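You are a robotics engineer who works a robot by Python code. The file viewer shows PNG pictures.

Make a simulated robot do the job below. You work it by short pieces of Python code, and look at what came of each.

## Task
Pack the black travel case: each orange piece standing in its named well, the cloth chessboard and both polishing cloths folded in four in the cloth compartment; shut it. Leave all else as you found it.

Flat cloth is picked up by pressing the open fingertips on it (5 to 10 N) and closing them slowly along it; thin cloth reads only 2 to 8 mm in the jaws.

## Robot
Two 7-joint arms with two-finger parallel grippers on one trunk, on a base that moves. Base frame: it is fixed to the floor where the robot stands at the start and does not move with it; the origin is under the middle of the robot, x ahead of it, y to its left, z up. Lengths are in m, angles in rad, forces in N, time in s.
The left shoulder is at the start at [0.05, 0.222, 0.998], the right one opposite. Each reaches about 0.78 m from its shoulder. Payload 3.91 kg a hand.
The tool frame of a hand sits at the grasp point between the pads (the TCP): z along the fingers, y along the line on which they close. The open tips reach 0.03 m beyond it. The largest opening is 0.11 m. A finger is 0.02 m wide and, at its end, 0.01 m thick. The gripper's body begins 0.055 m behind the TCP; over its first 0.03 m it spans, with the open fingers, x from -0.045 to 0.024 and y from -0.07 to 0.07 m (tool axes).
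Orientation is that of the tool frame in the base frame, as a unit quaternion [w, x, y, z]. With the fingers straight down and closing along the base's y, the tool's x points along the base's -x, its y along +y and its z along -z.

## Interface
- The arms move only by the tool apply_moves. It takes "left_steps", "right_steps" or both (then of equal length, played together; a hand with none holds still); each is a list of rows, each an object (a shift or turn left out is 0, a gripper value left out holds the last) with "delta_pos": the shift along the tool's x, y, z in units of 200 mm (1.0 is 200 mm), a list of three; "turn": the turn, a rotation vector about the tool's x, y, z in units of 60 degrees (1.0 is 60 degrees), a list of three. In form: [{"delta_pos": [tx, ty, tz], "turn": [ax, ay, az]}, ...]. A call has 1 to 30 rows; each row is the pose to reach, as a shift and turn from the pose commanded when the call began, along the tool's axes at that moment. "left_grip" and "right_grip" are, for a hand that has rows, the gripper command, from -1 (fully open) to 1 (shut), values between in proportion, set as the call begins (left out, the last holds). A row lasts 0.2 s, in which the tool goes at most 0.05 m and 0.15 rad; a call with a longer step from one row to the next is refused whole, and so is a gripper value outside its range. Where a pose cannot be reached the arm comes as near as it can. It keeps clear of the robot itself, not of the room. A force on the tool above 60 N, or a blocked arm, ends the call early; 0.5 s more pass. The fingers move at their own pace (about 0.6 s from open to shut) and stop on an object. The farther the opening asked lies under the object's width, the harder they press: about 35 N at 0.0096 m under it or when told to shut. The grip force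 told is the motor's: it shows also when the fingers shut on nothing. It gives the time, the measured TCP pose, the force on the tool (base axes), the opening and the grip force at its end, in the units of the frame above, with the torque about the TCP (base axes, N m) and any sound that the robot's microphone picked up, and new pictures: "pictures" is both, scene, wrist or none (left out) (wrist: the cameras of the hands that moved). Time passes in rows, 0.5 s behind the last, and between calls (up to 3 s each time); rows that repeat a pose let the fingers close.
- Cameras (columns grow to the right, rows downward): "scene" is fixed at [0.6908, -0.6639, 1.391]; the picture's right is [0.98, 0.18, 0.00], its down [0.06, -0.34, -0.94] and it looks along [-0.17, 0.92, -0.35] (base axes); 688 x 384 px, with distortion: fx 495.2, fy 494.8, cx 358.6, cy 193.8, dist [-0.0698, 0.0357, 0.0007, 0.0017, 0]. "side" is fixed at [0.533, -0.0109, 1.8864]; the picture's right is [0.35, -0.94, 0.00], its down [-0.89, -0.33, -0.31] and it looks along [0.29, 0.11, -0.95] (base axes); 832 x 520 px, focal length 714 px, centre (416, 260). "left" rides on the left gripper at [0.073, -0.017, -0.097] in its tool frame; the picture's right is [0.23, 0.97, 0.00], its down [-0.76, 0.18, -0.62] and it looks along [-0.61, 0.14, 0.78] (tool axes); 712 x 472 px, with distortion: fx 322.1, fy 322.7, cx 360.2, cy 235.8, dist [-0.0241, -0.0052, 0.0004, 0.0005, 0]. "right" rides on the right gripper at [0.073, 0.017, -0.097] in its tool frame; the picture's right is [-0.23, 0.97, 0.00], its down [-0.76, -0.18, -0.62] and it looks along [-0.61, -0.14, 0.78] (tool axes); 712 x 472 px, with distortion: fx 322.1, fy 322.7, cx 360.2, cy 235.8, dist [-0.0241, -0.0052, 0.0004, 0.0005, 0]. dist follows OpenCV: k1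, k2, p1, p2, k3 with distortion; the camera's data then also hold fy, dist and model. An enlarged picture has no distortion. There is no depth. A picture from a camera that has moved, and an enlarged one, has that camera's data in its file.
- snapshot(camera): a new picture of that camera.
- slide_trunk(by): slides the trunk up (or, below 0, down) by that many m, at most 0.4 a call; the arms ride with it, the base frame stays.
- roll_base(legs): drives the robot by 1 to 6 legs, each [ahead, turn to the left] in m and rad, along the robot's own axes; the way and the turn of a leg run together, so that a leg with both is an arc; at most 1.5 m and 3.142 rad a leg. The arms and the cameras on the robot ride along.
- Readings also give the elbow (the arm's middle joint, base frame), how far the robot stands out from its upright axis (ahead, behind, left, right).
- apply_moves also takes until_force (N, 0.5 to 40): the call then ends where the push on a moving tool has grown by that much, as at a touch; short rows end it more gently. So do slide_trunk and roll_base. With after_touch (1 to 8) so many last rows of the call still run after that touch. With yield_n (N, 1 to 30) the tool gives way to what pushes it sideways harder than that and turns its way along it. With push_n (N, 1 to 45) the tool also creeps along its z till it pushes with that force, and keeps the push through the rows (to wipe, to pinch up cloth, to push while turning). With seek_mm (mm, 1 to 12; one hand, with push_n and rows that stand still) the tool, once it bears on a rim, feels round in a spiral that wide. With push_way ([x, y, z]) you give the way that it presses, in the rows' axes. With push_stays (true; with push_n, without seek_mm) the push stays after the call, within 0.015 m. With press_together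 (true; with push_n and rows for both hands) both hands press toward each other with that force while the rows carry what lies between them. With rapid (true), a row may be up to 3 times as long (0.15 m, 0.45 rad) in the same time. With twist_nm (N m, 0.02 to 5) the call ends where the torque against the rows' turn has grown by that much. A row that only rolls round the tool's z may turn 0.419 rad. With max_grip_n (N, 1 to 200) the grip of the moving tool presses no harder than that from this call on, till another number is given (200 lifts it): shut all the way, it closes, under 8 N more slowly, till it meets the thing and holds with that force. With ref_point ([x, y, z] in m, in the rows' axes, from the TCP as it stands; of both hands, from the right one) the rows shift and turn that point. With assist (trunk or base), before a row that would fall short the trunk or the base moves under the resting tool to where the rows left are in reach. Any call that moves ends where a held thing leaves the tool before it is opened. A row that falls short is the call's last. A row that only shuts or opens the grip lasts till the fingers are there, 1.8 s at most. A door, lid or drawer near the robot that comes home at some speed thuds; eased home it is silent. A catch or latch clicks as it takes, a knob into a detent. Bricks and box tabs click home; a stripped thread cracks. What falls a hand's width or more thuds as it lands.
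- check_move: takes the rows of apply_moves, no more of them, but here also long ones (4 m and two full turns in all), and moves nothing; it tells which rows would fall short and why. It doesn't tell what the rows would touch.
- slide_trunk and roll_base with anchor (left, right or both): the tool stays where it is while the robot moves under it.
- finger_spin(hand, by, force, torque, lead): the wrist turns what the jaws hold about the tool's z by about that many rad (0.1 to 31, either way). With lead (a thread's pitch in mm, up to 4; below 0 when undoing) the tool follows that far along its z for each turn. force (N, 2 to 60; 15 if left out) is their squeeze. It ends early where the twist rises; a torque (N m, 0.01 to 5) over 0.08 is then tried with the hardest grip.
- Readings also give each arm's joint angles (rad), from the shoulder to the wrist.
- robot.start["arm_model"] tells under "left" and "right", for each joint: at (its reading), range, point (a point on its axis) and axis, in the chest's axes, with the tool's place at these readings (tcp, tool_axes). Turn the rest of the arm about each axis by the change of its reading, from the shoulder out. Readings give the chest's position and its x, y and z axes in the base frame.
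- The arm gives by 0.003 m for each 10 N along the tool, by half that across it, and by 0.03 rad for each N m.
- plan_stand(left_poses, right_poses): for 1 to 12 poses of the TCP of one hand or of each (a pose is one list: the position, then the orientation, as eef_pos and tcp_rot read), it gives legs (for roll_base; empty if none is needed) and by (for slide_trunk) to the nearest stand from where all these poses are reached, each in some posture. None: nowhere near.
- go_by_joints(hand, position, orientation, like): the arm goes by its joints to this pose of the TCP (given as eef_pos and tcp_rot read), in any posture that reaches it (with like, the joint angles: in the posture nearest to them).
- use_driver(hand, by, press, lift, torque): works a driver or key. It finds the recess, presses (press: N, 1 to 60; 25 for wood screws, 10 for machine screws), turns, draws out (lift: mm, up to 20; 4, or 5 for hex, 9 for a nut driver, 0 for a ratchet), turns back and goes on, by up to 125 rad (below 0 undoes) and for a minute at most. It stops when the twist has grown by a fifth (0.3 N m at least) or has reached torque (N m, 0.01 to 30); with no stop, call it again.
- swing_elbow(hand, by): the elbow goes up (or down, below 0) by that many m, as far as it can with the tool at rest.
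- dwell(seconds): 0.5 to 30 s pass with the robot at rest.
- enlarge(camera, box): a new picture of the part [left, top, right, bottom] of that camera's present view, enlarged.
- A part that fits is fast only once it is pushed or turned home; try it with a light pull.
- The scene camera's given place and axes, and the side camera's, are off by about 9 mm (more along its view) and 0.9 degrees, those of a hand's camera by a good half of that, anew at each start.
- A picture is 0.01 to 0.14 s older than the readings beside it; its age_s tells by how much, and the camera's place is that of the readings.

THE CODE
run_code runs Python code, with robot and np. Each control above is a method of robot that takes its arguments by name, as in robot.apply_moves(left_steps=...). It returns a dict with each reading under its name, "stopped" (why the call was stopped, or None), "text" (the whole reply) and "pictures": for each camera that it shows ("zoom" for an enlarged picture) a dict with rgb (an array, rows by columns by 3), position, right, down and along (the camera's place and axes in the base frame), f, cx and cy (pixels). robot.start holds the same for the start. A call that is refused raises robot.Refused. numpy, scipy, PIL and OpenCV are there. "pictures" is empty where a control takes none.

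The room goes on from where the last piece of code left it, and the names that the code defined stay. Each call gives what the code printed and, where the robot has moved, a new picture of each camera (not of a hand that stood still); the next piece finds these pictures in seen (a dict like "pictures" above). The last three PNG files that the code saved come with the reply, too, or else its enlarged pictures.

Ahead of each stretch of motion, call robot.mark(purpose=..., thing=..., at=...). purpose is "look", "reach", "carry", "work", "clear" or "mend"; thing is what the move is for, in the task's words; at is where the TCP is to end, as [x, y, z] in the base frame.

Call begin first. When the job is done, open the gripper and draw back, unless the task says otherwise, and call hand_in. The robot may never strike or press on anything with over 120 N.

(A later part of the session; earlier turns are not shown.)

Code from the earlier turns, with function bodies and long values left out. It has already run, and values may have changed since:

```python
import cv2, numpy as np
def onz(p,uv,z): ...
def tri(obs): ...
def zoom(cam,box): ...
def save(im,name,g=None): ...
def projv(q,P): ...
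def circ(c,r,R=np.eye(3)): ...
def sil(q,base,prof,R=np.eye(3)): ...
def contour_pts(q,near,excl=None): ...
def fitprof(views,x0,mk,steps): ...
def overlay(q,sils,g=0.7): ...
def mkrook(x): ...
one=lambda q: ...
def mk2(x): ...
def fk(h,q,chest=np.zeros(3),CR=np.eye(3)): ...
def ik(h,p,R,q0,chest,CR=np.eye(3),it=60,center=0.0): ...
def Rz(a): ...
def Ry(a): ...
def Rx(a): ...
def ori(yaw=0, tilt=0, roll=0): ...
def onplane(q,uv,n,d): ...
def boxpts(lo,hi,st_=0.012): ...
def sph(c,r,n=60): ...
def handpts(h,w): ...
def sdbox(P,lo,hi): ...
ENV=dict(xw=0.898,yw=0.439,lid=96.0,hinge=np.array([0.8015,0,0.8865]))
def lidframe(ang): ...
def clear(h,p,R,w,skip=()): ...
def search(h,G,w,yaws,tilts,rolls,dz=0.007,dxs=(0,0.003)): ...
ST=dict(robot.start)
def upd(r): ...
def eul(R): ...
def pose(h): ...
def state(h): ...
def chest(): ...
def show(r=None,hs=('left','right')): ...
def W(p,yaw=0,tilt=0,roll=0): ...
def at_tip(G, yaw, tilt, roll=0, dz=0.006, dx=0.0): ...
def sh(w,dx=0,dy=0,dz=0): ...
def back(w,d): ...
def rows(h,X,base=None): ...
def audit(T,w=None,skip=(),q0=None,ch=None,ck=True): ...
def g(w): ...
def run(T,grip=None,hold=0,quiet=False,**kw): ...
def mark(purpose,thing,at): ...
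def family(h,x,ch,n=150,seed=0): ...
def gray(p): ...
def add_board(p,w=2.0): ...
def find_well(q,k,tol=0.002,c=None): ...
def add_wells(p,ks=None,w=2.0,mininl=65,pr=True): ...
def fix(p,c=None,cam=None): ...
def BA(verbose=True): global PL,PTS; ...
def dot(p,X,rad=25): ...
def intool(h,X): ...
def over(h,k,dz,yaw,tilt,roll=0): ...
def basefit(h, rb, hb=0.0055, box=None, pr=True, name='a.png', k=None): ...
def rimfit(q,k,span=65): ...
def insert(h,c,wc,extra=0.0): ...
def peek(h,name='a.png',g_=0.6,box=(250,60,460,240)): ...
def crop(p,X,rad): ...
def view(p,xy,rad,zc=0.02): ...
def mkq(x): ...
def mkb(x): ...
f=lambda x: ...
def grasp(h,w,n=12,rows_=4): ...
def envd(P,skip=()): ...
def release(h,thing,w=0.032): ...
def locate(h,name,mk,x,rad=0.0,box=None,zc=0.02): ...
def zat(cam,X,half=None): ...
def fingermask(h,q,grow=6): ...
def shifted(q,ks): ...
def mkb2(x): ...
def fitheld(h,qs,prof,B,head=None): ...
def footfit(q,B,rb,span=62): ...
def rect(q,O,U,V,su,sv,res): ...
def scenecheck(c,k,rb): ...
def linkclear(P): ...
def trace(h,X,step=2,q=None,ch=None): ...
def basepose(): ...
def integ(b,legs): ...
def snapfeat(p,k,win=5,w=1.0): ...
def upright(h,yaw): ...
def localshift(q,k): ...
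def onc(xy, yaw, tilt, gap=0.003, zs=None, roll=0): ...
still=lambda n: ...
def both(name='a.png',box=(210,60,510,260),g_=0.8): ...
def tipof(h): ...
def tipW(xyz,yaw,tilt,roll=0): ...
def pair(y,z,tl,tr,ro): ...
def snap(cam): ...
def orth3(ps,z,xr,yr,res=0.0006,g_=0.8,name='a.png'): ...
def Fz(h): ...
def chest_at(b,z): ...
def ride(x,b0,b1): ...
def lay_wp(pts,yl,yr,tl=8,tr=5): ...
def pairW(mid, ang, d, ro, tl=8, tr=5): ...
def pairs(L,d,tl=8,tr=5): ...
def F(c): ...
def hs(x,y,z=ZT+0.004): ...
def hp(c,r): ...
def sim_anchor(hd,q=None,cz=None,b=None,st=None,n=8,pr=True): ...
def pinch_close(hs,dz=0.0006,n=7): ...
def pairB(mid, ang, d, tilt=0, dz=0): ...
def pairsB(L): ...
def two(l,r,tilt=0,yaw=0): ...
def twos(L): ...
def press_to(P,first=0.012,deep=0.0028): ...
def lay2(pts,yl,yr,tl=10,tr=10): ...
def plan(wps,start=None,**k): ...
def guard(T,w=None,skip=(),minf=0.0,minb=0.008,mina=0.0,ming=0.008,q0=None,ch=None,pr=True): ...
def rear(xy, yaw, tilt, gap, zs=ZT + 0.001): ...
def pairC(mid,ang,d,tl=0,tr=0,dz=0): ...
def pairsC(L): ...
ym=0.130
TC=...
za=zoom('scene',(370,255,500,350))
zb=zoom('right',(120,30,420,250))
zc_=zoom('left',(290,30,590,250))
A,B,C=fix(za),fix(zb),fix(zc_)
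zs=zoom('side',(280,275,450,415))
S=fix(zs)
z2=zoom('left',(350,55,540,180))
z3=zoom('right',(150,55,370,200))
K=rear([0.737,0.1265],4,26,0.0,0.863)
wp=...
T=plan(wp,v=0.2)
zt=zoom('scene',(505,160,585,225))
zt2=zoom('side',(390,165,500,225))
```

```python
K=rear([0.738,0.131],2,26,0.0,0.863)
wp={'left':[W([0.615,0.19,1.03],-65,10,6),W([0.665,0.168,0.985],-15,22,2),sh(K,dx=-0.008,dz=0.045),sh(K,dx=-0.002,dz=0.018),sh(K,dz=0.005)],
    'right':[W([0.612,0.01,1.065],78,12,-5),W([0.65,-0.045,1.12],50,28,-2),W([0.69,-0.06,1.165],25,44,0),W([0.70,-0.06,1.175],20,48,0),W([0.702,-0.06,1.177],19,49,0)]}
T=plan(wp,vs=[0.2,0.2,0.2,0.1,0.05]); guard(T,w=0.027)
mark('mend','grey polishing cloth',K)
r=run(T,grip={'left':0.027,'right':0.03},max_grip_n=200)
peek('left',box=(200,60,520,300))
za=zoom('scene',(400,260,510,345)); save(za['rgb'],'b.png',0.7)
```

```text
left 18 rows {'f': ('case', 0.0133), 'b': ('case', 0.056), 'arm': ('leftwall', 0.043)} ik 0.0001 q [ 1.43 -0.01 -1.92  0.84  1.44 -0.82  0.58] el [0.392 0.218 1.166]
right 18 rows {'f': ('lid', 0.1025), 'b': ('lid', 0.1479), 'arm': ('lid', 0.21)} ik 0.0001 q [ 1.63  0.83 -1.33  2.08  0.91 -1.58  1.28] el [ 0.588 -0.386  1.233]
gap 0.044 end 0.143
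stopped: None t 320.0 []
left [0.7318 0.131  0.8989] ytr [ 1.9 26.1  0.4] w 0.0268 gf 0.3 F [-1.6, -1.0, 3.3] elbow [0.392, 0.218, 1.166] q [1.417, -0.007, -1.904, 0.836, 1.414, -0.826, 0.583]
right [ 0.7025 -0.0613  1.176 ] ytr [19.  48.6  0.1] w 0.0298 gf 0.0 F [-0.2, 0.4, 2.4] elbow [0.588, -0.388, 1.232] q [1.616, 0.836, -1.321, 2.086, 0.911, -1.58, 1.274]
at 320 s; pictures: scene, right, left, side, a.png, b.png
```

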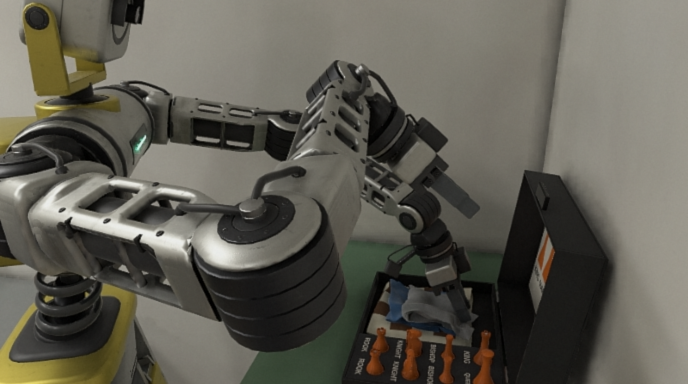

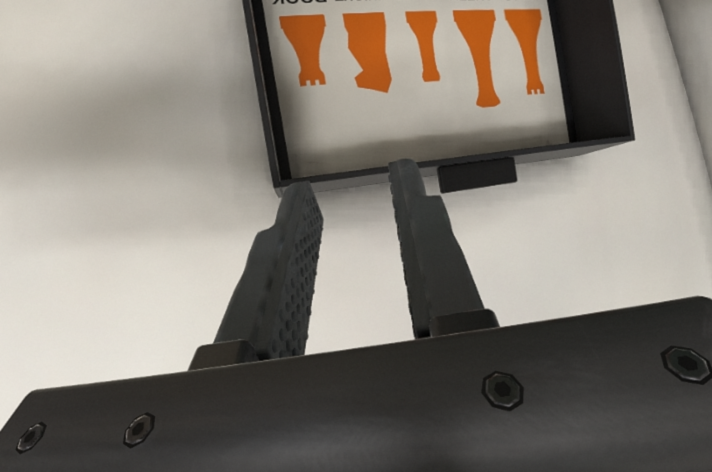

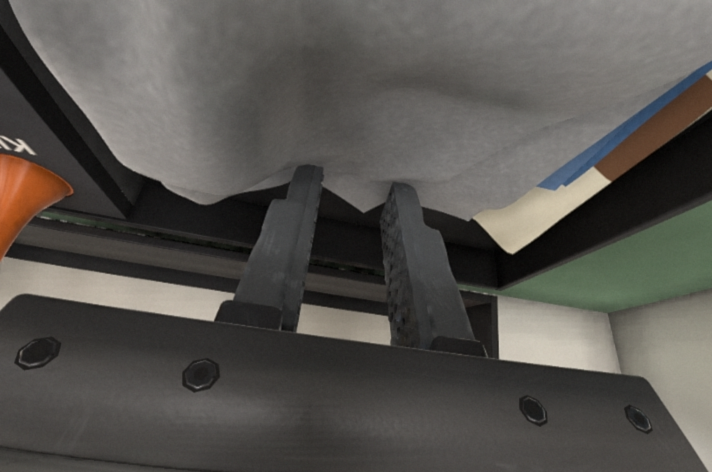

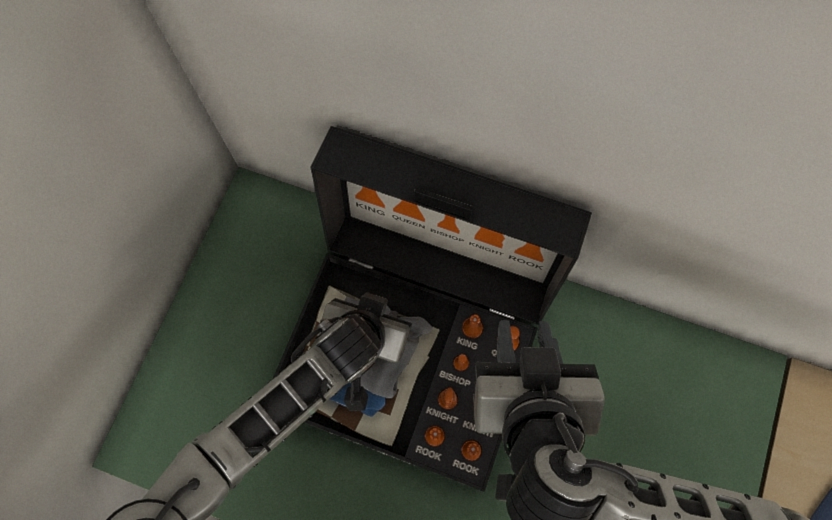

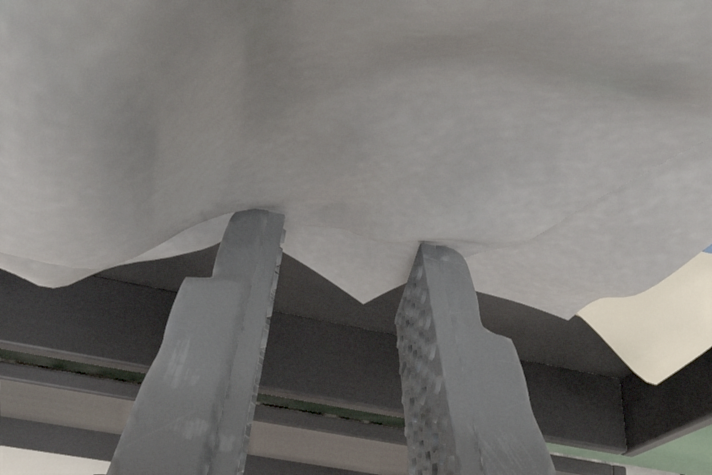

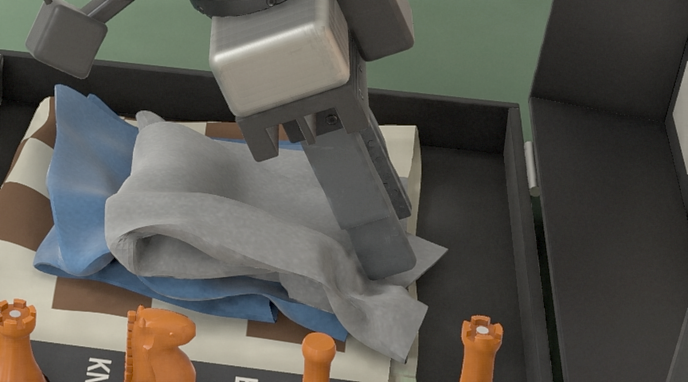

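```python
s=state('left'); f0=Fz('left')
X=np.array([sh(s,dz=-d) for d in np.arange(0.002,0.0141,0.002)])
r=upd(robot.apply_moves(left_steps=rows('left',X),until_force=5)); show(r,('left',)); print(f0,Fz('left'),s[2]-state('left')[2],ST['left_torque'])
peek('left',box=(200,60,520,300))
```

```text
stopped: stopped in row 4 (left hand): the force on the tool changed by as much as was asked; the commanded pose now lies on the row's line, as far along as the tool got t 321.3 []
left [0.732  0.1313 0.8972] ytr [ 1.9 26.2  0.4] w 0.0268 gf 0.0 F [-1.4, -1.0, 5.0] elbow [0.392, 0.217, 1.164] q [1.412, -0.009, -1.901, 0.831, 1.408, -0.824, 0.581]
3.3 5.0 0.0017000000000000348 [0.23, 0.26, 0.15]
at 321 s; pictures: scene, side, a.png
```

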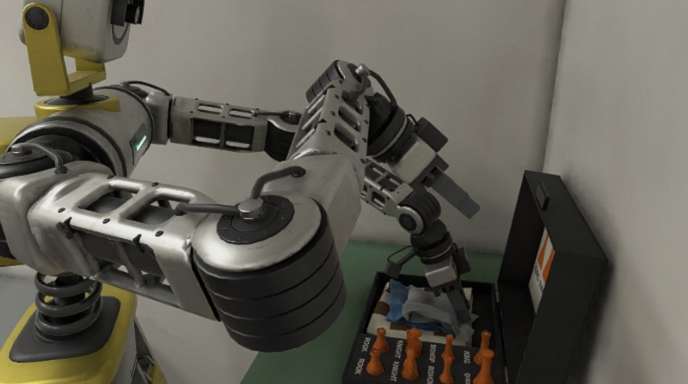

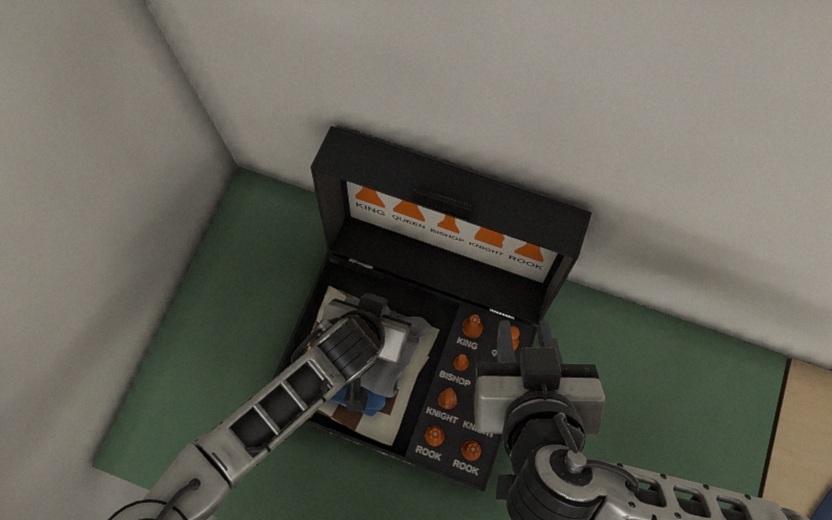

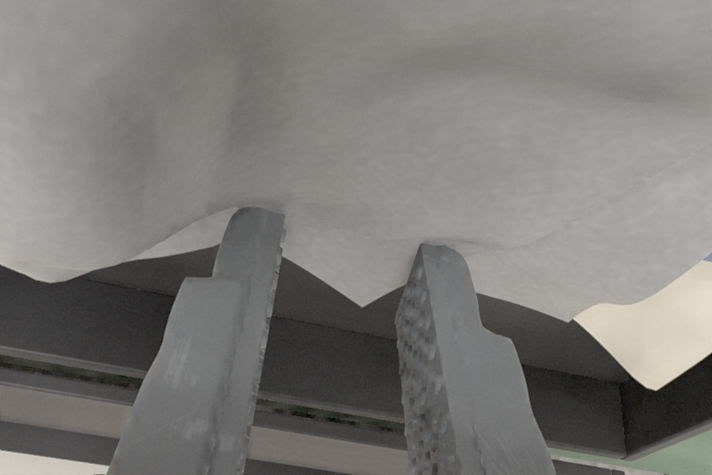

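```python
s=state('left')
r=upd(robot.apply_moves(left_steps=rows('left',np.array([sh(s,dz=-0.0013)]*6)),left_grip=1,max_grip_n=12)); show(r,('left',))
peek('left',box=(200,60,520,300))
za=zoom('scene',(400,260,510,345)); save(za['rgb'],'b.png',0.7)
```

```text
stopped: None t 322.9 []
left [0.7329 0.1304 0.896 ] ytr [ 1.9 26.2  0.5] w 0.0016 gf 28.8 F [-0.8, 0.9, 4.7] elbow [0.392, 0.215, 1.163] q [1.407, -0.014, -1.899, 0.82, 1.405, -0.822, 0.579]
at 323 s; pictures: scene, left, side, a.png, b.png
```

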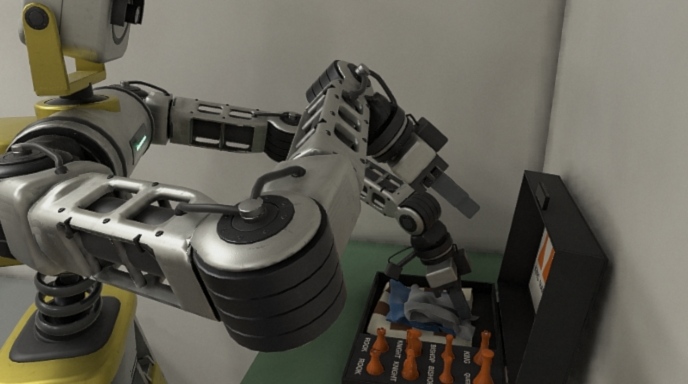

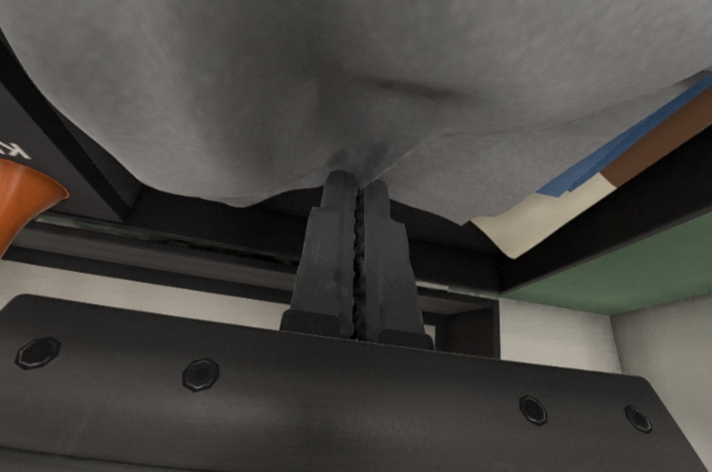

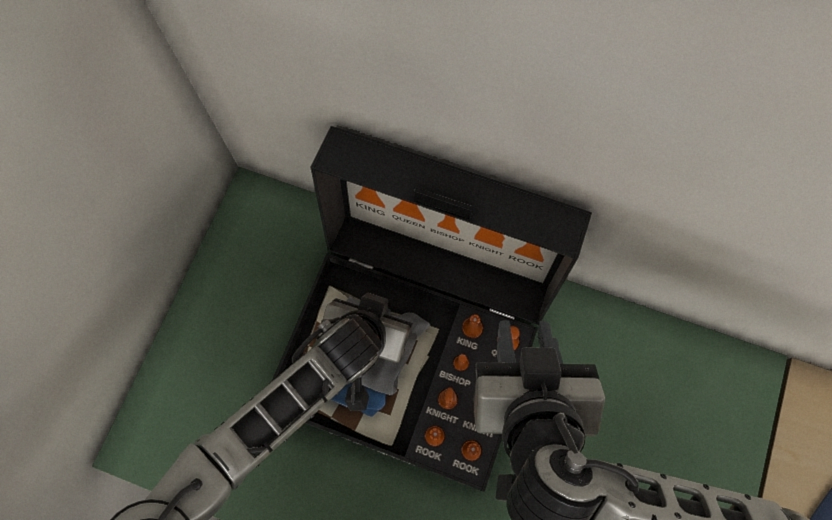

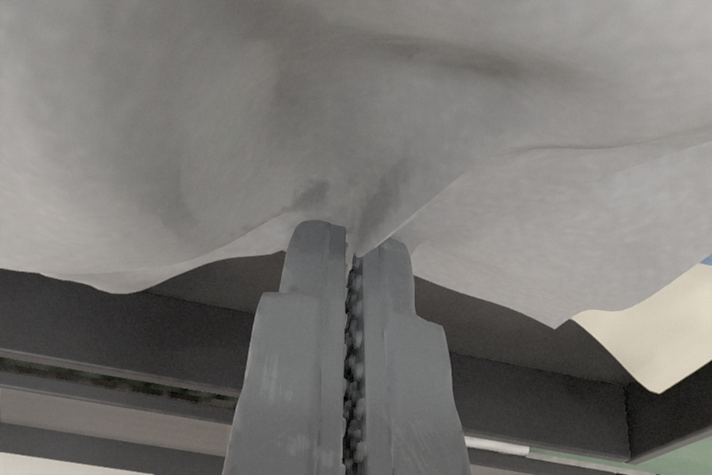

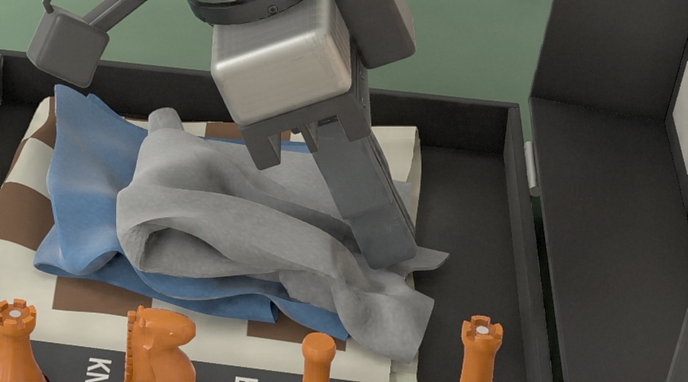

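```python
K1=rear([0.737,0.136],4,26,0.008,0.865); K2=rear([0.735,0.156],10,26,0.010,0.865); K3=rear([0.7335,0.165],14,26,0.004,0.865)
T=plan({'left':[K1,K2,K3]},v=0.05); guard(T,w=0.027)
mark('mend','grey polishing cloth',K3)
r=run(T)
peek('left',box=(160,40,600,330))
za=zoom('scene',(400,260,510,345)); save(za['rgb'],'b.png',0.7)
```

```text
left 5 rows {'f': ('case', 0.0143), 'b': ('case', 0.057), 'arm': ('lid', 0.13)} ik 0.0002 q [ 1.43  0.02 -1.93  0.84  1.36 -0.86  0.81] el [0.388 0.226 1.169]
gap 0.143 end 0.158
stopped: None t 324.6 []
left [0.7271 0.1643 0.8987] ytr [13.7 25.9 -0.3] w 0.0019 gf 10.7 F [0.4, -3.4, 5.1] elbow [0.387, 0.228, 1.167] q [1.422, 0.033, -1.908, 0.848, 1.353, -0.866, 0.794]
at 325 s; pictures: scene, left, side, a.png, b.png
```

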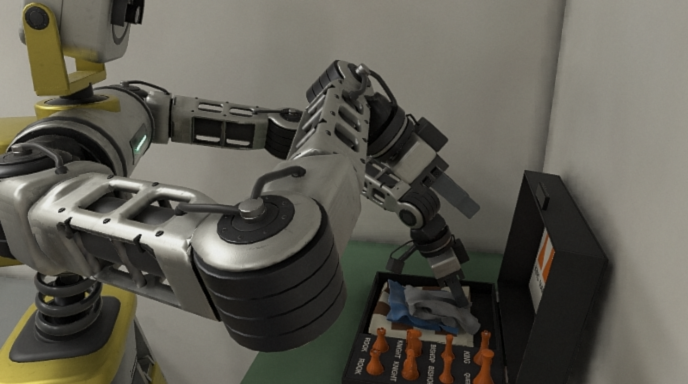

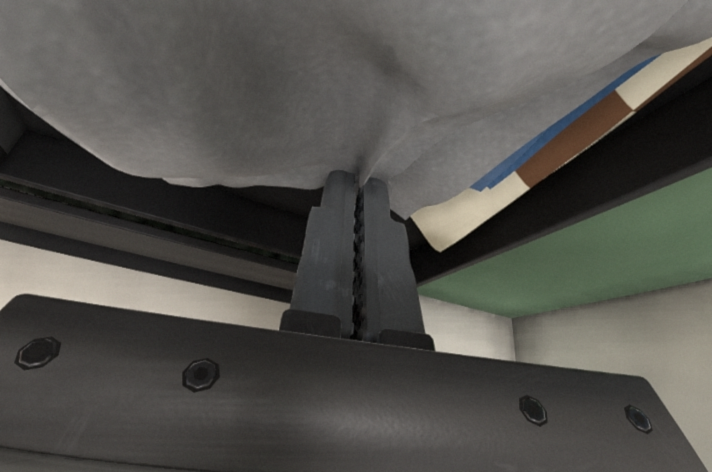

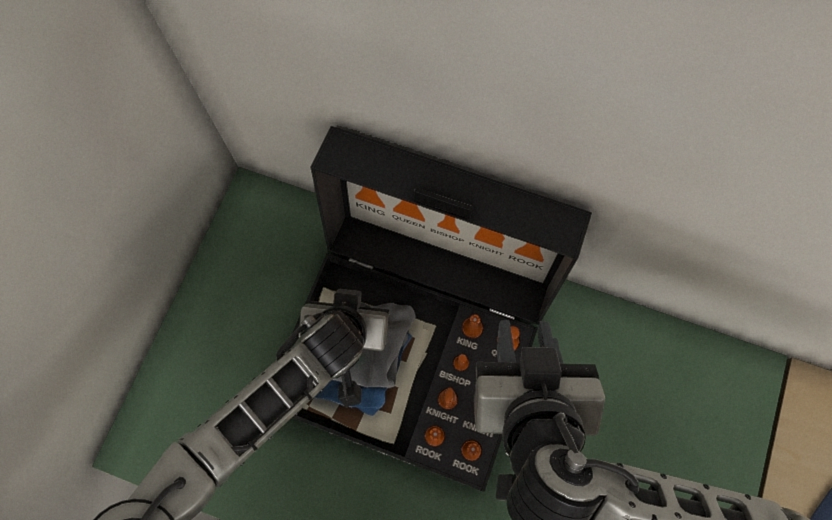

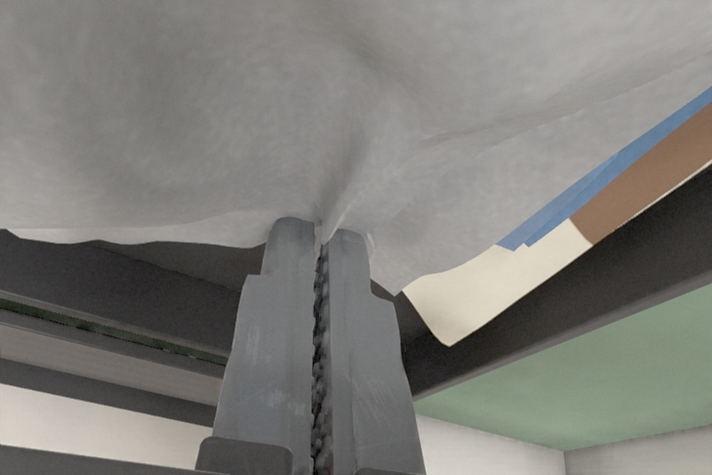

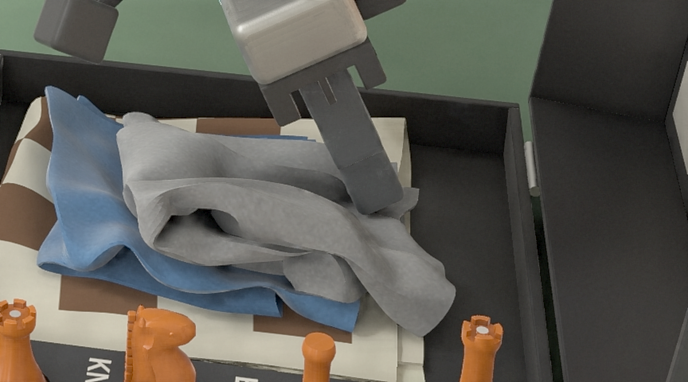

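```python
s=state('left')
mark('clear','grey polishing cloth',sh(s,dx=-0.04,dz=0.08))
r=upd(robot.apply_moves(left_steps=rows('left',np.array([sh(s,dz=-0.002),sh(s,dz=-0.003)])))); show(r,('left',))
s=state('left')
r=upd(robot.apply_moves(left_steps=rows('left',np.array([sh(s,dy=0.003),sh(s,dy=0.005)])),left_grip=g(0.028),max_grip_n=200)); show(r,('left',))
s=state('left')
T=plan({'left':[sh(s,dx=-0.003,dz=0.015),W([0.70,0.19,0.96],12,24,0),W([0.66,0.225,1.01],8,20,0)]},vs=[0.06,0.15,0.18]); guard(T,w=0.028)
r=run(T)
zs=zoom('side',(270,270,460,440)); zs['cam']='side'; save(zs['rgb'],'a.png',0.65)
za=zoom('scene',(365,255,505,350)); za['cam']='scene'; save(za['rgb'],'b.png',0.7)
```

```text
stopped: None t 325.1 []
left [0.7272 0.164  0.8975] ytr [13.6 26.  -0.3] w 0.0019 gf 11.5 F [0.8, -3.2, 8.2] elbow [0.387, 0.228, 1.166] q [1.419, 0.03, -1.908, 0.843, 1.351, -0.864, 0.792]
stopped: None t 326.0 []
left [0.7273 0.1679 0.8974] ytr [14.1 26.2 -0.3] w 0.0276 gf 0.1 F [-1.0, -3.0, 8.5] elbow [0.387, 0.229, 1.166] q [1.417, 0.035, -1.906, 0.841, 1.347, -0.862, 0.798]
left 7 rows {'f': ('case', 0.0219), 'b': ('case', 0.0642), 'arm': ('leftwall', 0.053)} ik 0.0001 q [ 1.67  0.39 -1.84  1.3   1.51 -1.09  0.65] el [0.331 0.318 1.241]
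gap 0.153 end 0.191
stopped: None t 327.8 []
left [0.6603 0.2259 1.0078] ytr [ 7.7 19.8 -0.1] w 0.0279 gf 0.0 F [-1.3, -1.7, -0.5] elbow [0.331, 0.319, 1.239] q [1.66, 0.394, -1.831, 1.292, 1.508, -1.091, 0.637]
at 328 s; pictures: scene, left, side, a.png, b.png
```

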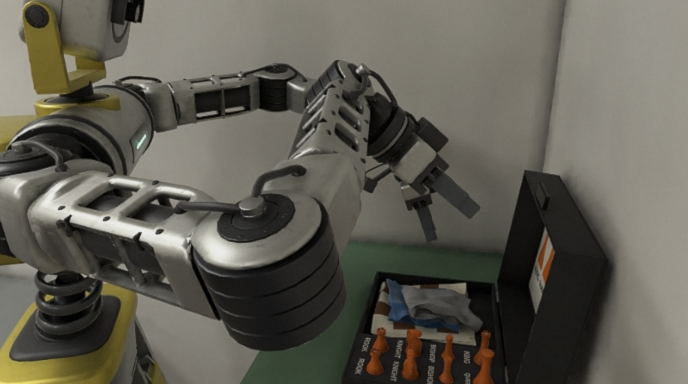

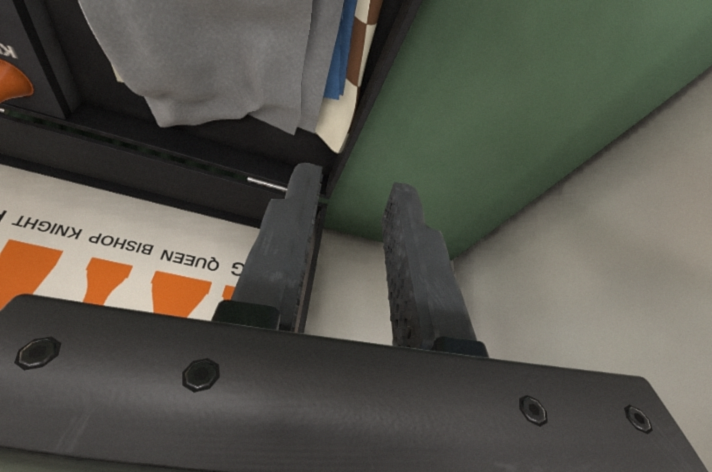

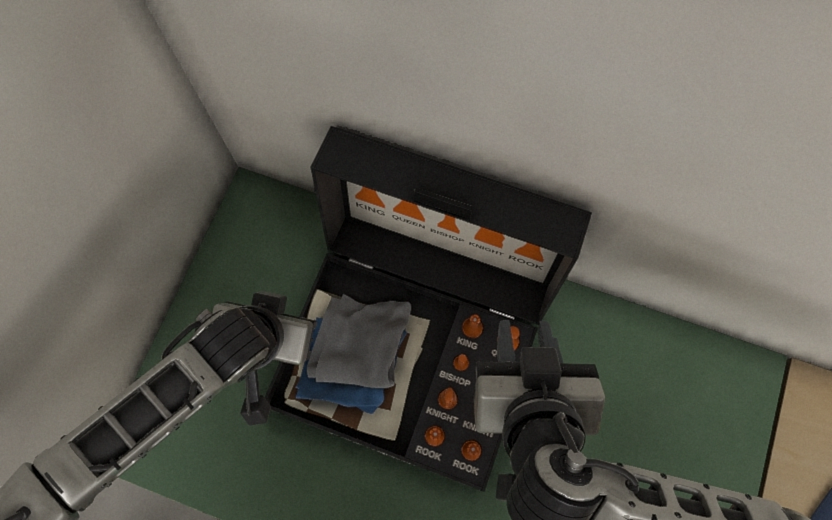

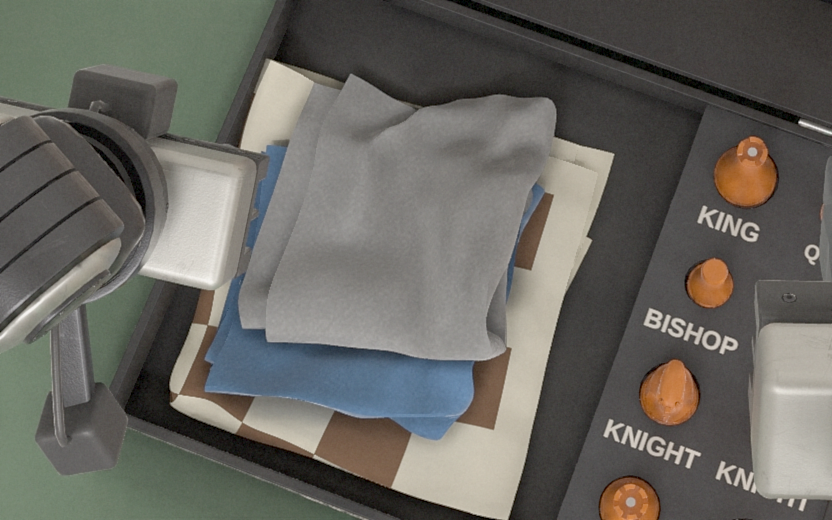

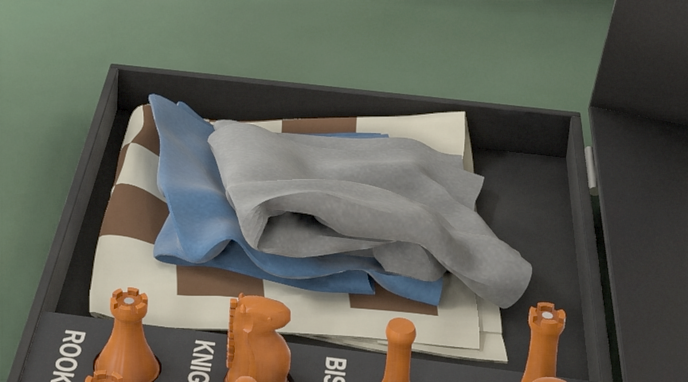

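```python
zb=zoom('scene',(390,275,490,340)); zb['cam']='scene'; save(zb['rgb'],'a.png',0.7)
A,S=fix(za),fix(zs)
print('fold corner top',tri([(A,(252,205)),(S,(490,358))]))
print('arch top',tri([(A,(300,185)),(S,(495,290))]))
print('far crease end',tri([(A,(528,270)),(S,(553,103))]))
print('g4',tri([(A,(485,177)),(S,(351,74))]))
print('fold left',tri([(A,(212,124)),(S,(243,326))]))
print('blue apex',tri([(A,(150,95)),(S,(205,388))]))
print('board corners',onz(S,(266,60),0.865),onz(S,(614,153),0.858),onz(S,(170,400),0.87),onz(S,(510,520),0.86))
```

```text
fold corner top (array([0.6476, 0.079 , 0.9109]), [0.0027, 0.0027])
arch top (array([0.6715, 0.0863, 0.92  ]), [0.0013, 0.0013])
far crease end (array([0.7713, 0.0965, 0.8832]), [0.0002, 0.0002])
g4 (array([0.7554, 0.1959, 0.8661]), [0.0003, 0.0003])
fold left (array([0.6218, 0.194 , 0.8806]), [0.0007, 0.0007])
blue apex (array([0.5893, 0.197 , 0.8914]), [0.0002, 0.0002])
board corners [0.7474 0.2378 0.865 ] [0.7643 0.0628 0.858 ] [0.5801 0.2146 0.87  ] [0.585  0.0481 0.86  ]
at 328 s; pictures: a.png
```

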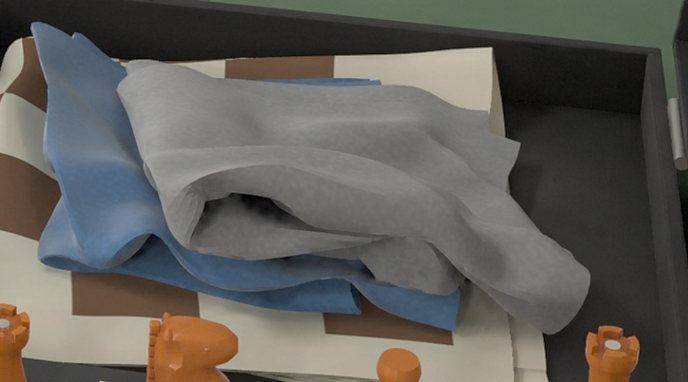

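```python
B=fix(zb); print('board far-left corner',tri([(B,(492,47)),(S,(266,60))]))
Pt=onc([0.645,0.102],11,5,0.0,0.868)
T=plan({'left':[W([0.65,0.16,0.995],10,12,0),sh(Pt,dx=0.002,dz=0.06),sh(Pt,dz=0.035),sh(Pt,dz=0.012)]},vs=[0.18,0.15,0.08,0.05]); guard(T,w=0.03)
mark('work','grey polishing cloth',Pt)
r=run(T,quiet=True); s=state('left'); f0=Fz('left')
X=np.array([sh(s,dz=-d) for d in np.arange(0.003,0.0181,0.003)])
r=upd(robot.apply_moves(left_steps=rows('left',X),until_force=8)); show(r,('left',)); print(f0,Fz('left'),state('left')[2]-Pt[2])
zb=zoom('scene',(380,265,495,345)); save(zb['rgb'],'a.png',0.7)
```

```text
board far-left corner (array([0.7448, 0.2344, 0.8792]), [0.0004, 0.0004])
left 10 rows {'f': ('case', 0.0264), 'b': ('kn1', 0.0546), 'arm': ('leftwall', 0.058)} ik 0.0001 q [ 1.49  0.05 -1.88  1.08  1.58 -1.19  0.81] el [0.387 0.235 1.189]
gap 0.083 end 0.108
stopped: stopped in row 6 (left hand): the force on the tool changed by as much as was asked; the commanded pose now lies on the row's line, as far along as the tool got t 332.3 []
left [0.6429 0.1023 0.8966] ytr [11.1  5.   0.4] w 0.0279 gf 0.0 F [-3.7, -0.1, 7.0] elbow [0.389, 0.23, 1.181] q [1.463, 0.035, -1.899, 1.047, 1.573, -1.173, 0.796]
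3.3 7.0 -0.002157398370228991
at 332 s; pictures: scene, left, side, a.png
```

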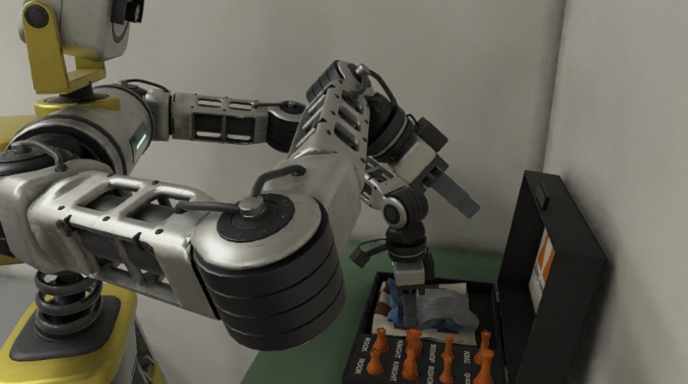

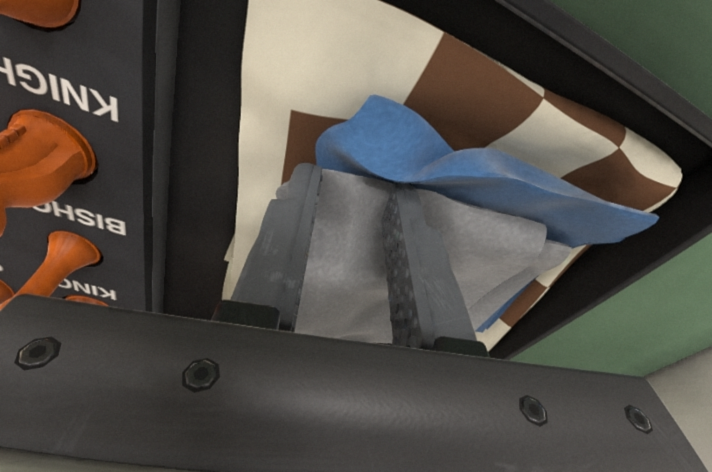

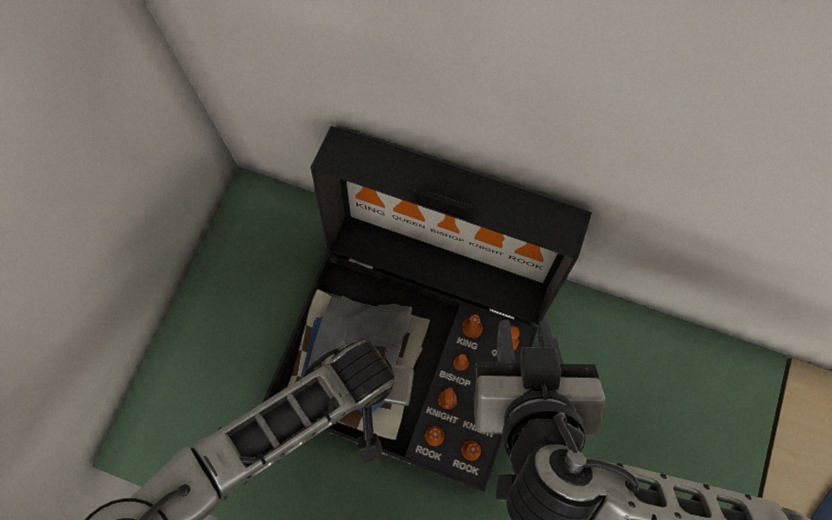

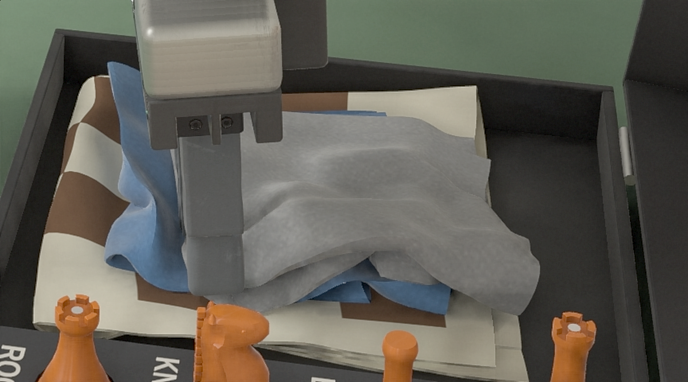

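```python
s=state('left')
T=plan({'left':[sh(s,dz=0.02),sh(s,dx=0.003,dy=0.015,dz=0.06),W([0.67,0.20,1.0],8,10,0),W([0.685,0.275,1.02],5,14,0)]},vs=[0.06,0.12,0.18,0.18]); guard(T,w=0.03)
mark('clear','grey polishing cloth',T['left'][-1])
r=run(T)
zs=zoom('side',(260,265,460,450)); zs['cam']='side'; save(zs['rgb'],'a.png',0.65)
za=zoom('scene',(365,255,505,350)); za['cam']='scene'; save(za['rgb'],'b.png',0.7)
```

```text
left 10 rows {'f': ('case', 0.0222), 'b': ('kn1', 0.0513), 'arm': ('leftwall', 0.077)} ik 0.0001 q [ 1.63  0.29 -1.77  0.89  1.67 -1.23  0.25] el [0.353 0.294 1.232]
gap 0.094 end 0.237
stopped: None t 334.9 []
left [0.6851 0.2761 1.0175] ytr [ 5.3 13.9 -0.3] w 0.0279 gf 0.1 F [-1.4, -1.6, 0.0] elbow [0.353, 0.295, 1.228] q [1.621, 0.286, -1.756, 0.881, 1.662, -1.236, 0.25]
at 335 s; pictures: scene, left, side, a.png, b.png
```

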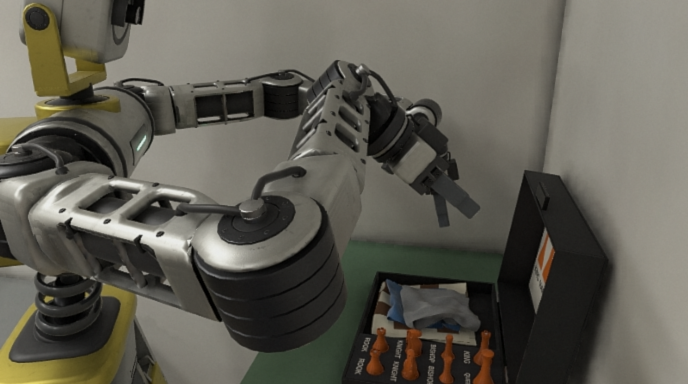

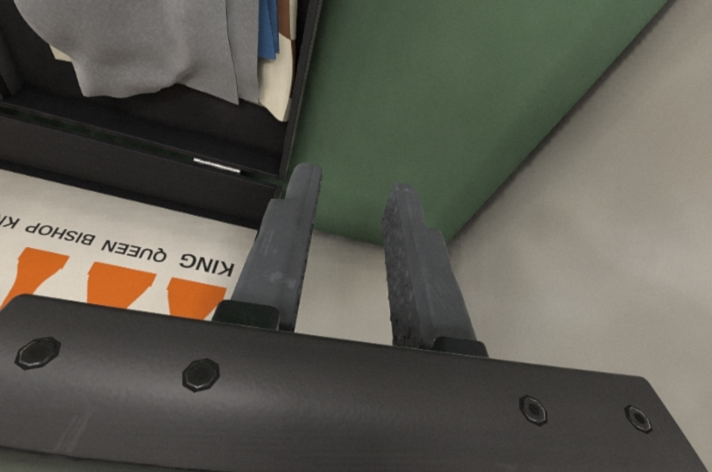

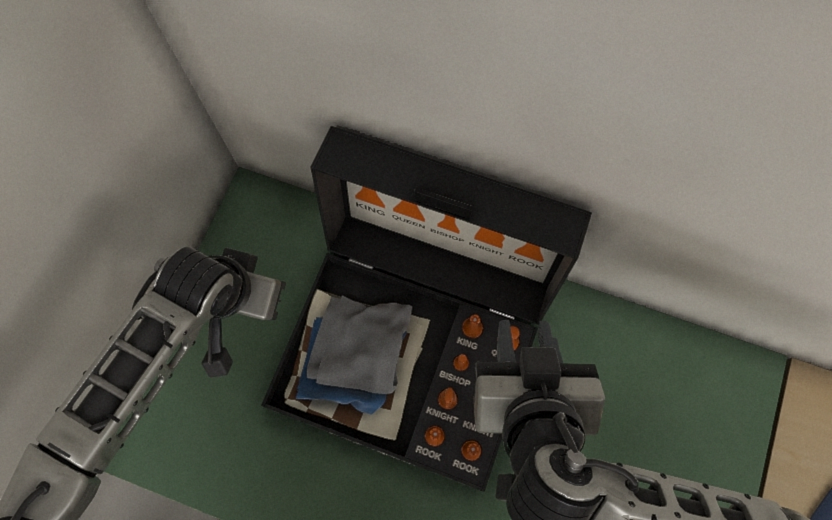

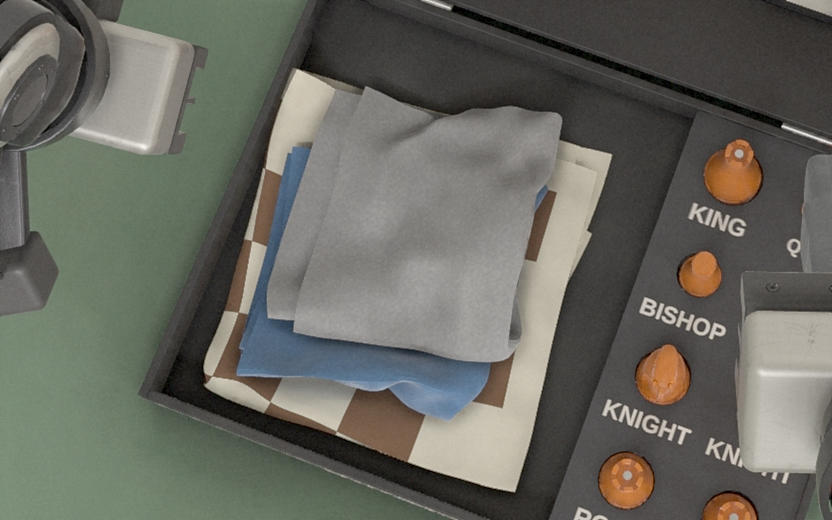

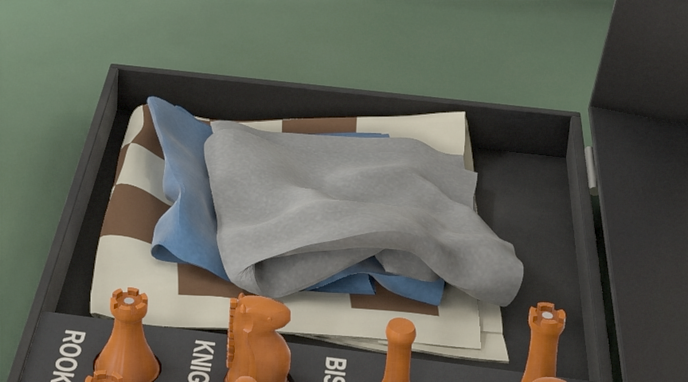

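```python
zl=zoom('left',(190,0,370,150)); zl['cam']='left'; save(zl['rgb'],'a.png',0.5)
A,S,Lq=fix(za),fix(zs),fix(zl)
print('corner',tri([(A,(465,112)),(S,(293,70))]))
print('arch',tri([(A,(330,235)),(S,(520,260))]),tri([(A,(245,262)),(S,(500,358))]))
zp=zoom('scene',(340,305,520,384)); save(zp['rgb'],'b.png',0.6)
zr=zoom('right',(400,120,560,220)); zr['cam']='right'; save(zr['rgb'],'c.png',0.5)
```

```text
corner (array([0.7447, 0.2339, 0.8791]), [0.0006, 0.0006])
arch (array([0.6866, 0.0841, 0.898 ]), [0.002, 0.002]) (array([0.6452, 0.0783, 0.8815]), [0.0035, 0.0035])
at 335 s; pictures: a.png, b.png, c.png
```

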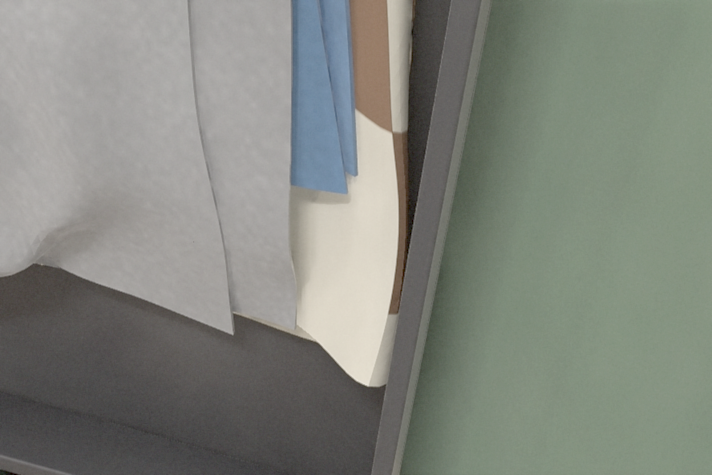

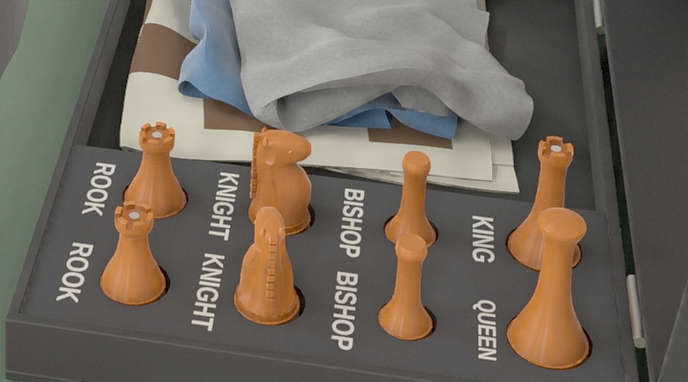

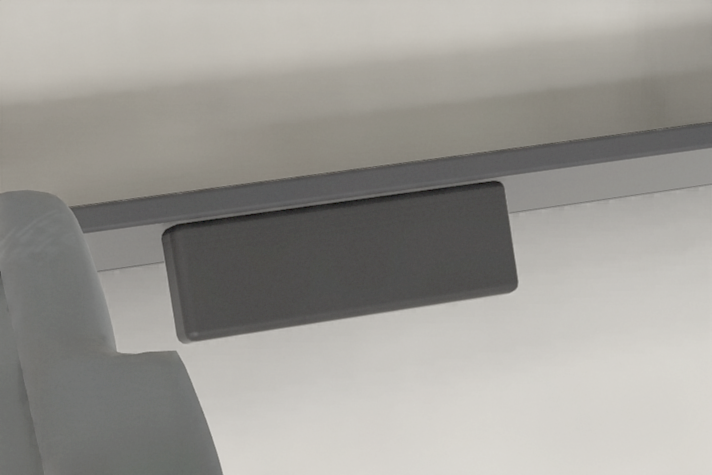

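```python
A,S,Rq=fix(zt),fix(zt2),fix(zr)
u,n=lidframe(ENV['lid']); print(ENV['lid'],ENV['hinge'],u,n)
def inl(P): Q=P-ENV['hinge']; return np.array([Q@u,P[1],Q@n]).round(4)
for nm,obs in dict(near_top_front=[(A,(344,217)),(S,(621,379)),(Rq,(187,340))],far_top_front=[(A,(304,130)),(S,(188,237)),(Rq,(519,290))],
                   near_bot_front=[(A,(326,294)),(S,(607,440)),(Rq,(173,225))],far_bot_front=[(A,(287,201)),(S,(181,301)),(Rq,(504,181))],
                   near_top_back=[(A,(372,219)),(S,(632,345))],far_top_back=[(A,(329,128)),(S,(201,202))]).items():
    P,e=tri(obs); print(nm,P.round(4),inl(P),e)
Rf=fix(dict(snap('right'),cam='right')); Sf=fix(dict(snap('side'),cam='side'))
print('lid corners',[ (tri(o)[0].round(4),inl(tri(o)[0]),tri(o)[1]) for o in ([(Rf,(273,188)),(Sf,(580,250))],[(Rf,(634,139)),(Sf,(311,165))])])
```

```text
96.0 [0.8035 0.     0.884 ] [0.1045 0.     0.9945] [ 0.9945  0.     -0.1045]
near_top_front [0.8343 0.0397 1.1446] [0.2624 0.0397 0.0034] [0.0004, 0.0005, 0.0008]
far_top_front [0.8341 0.1084 1.1441] [0.2619 0.1084 0.0033] [0.0001, 0.0005, 0.0005]
near_bot_front [0.8327 0.0402 1.1237] [0.2414 0.0402 0.004 ] [0.0004, 0.0002, 0.0005]
far_bot_front [0.8324 0.1091 1.1233] [0.241  0.1091 0.0037] [0.0002, 0.0007, 0.0006]
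near_top_back [0.8404 0.0404 1.1445] [0.2629 0.0404 0.0095] [0.0003, 0.0003]
far_top_back [0.8401 0.1089 1.1448] [0.2632 0.1089 0.0091] [0.0004, 0.0004]
lid corners [(array([ 0.841 , -0.0899,  1.1206]), array([ 0.2392, -0.0899,  0.0125]), [0.0007, 0.0007]), (array([0.8335, 0.2411, 1.1204]), array([0.2383, 0.2411, 0.0051]), [0.0001, 0.0001])]
at 335 s; pictures: none, as the robot has not moved
```

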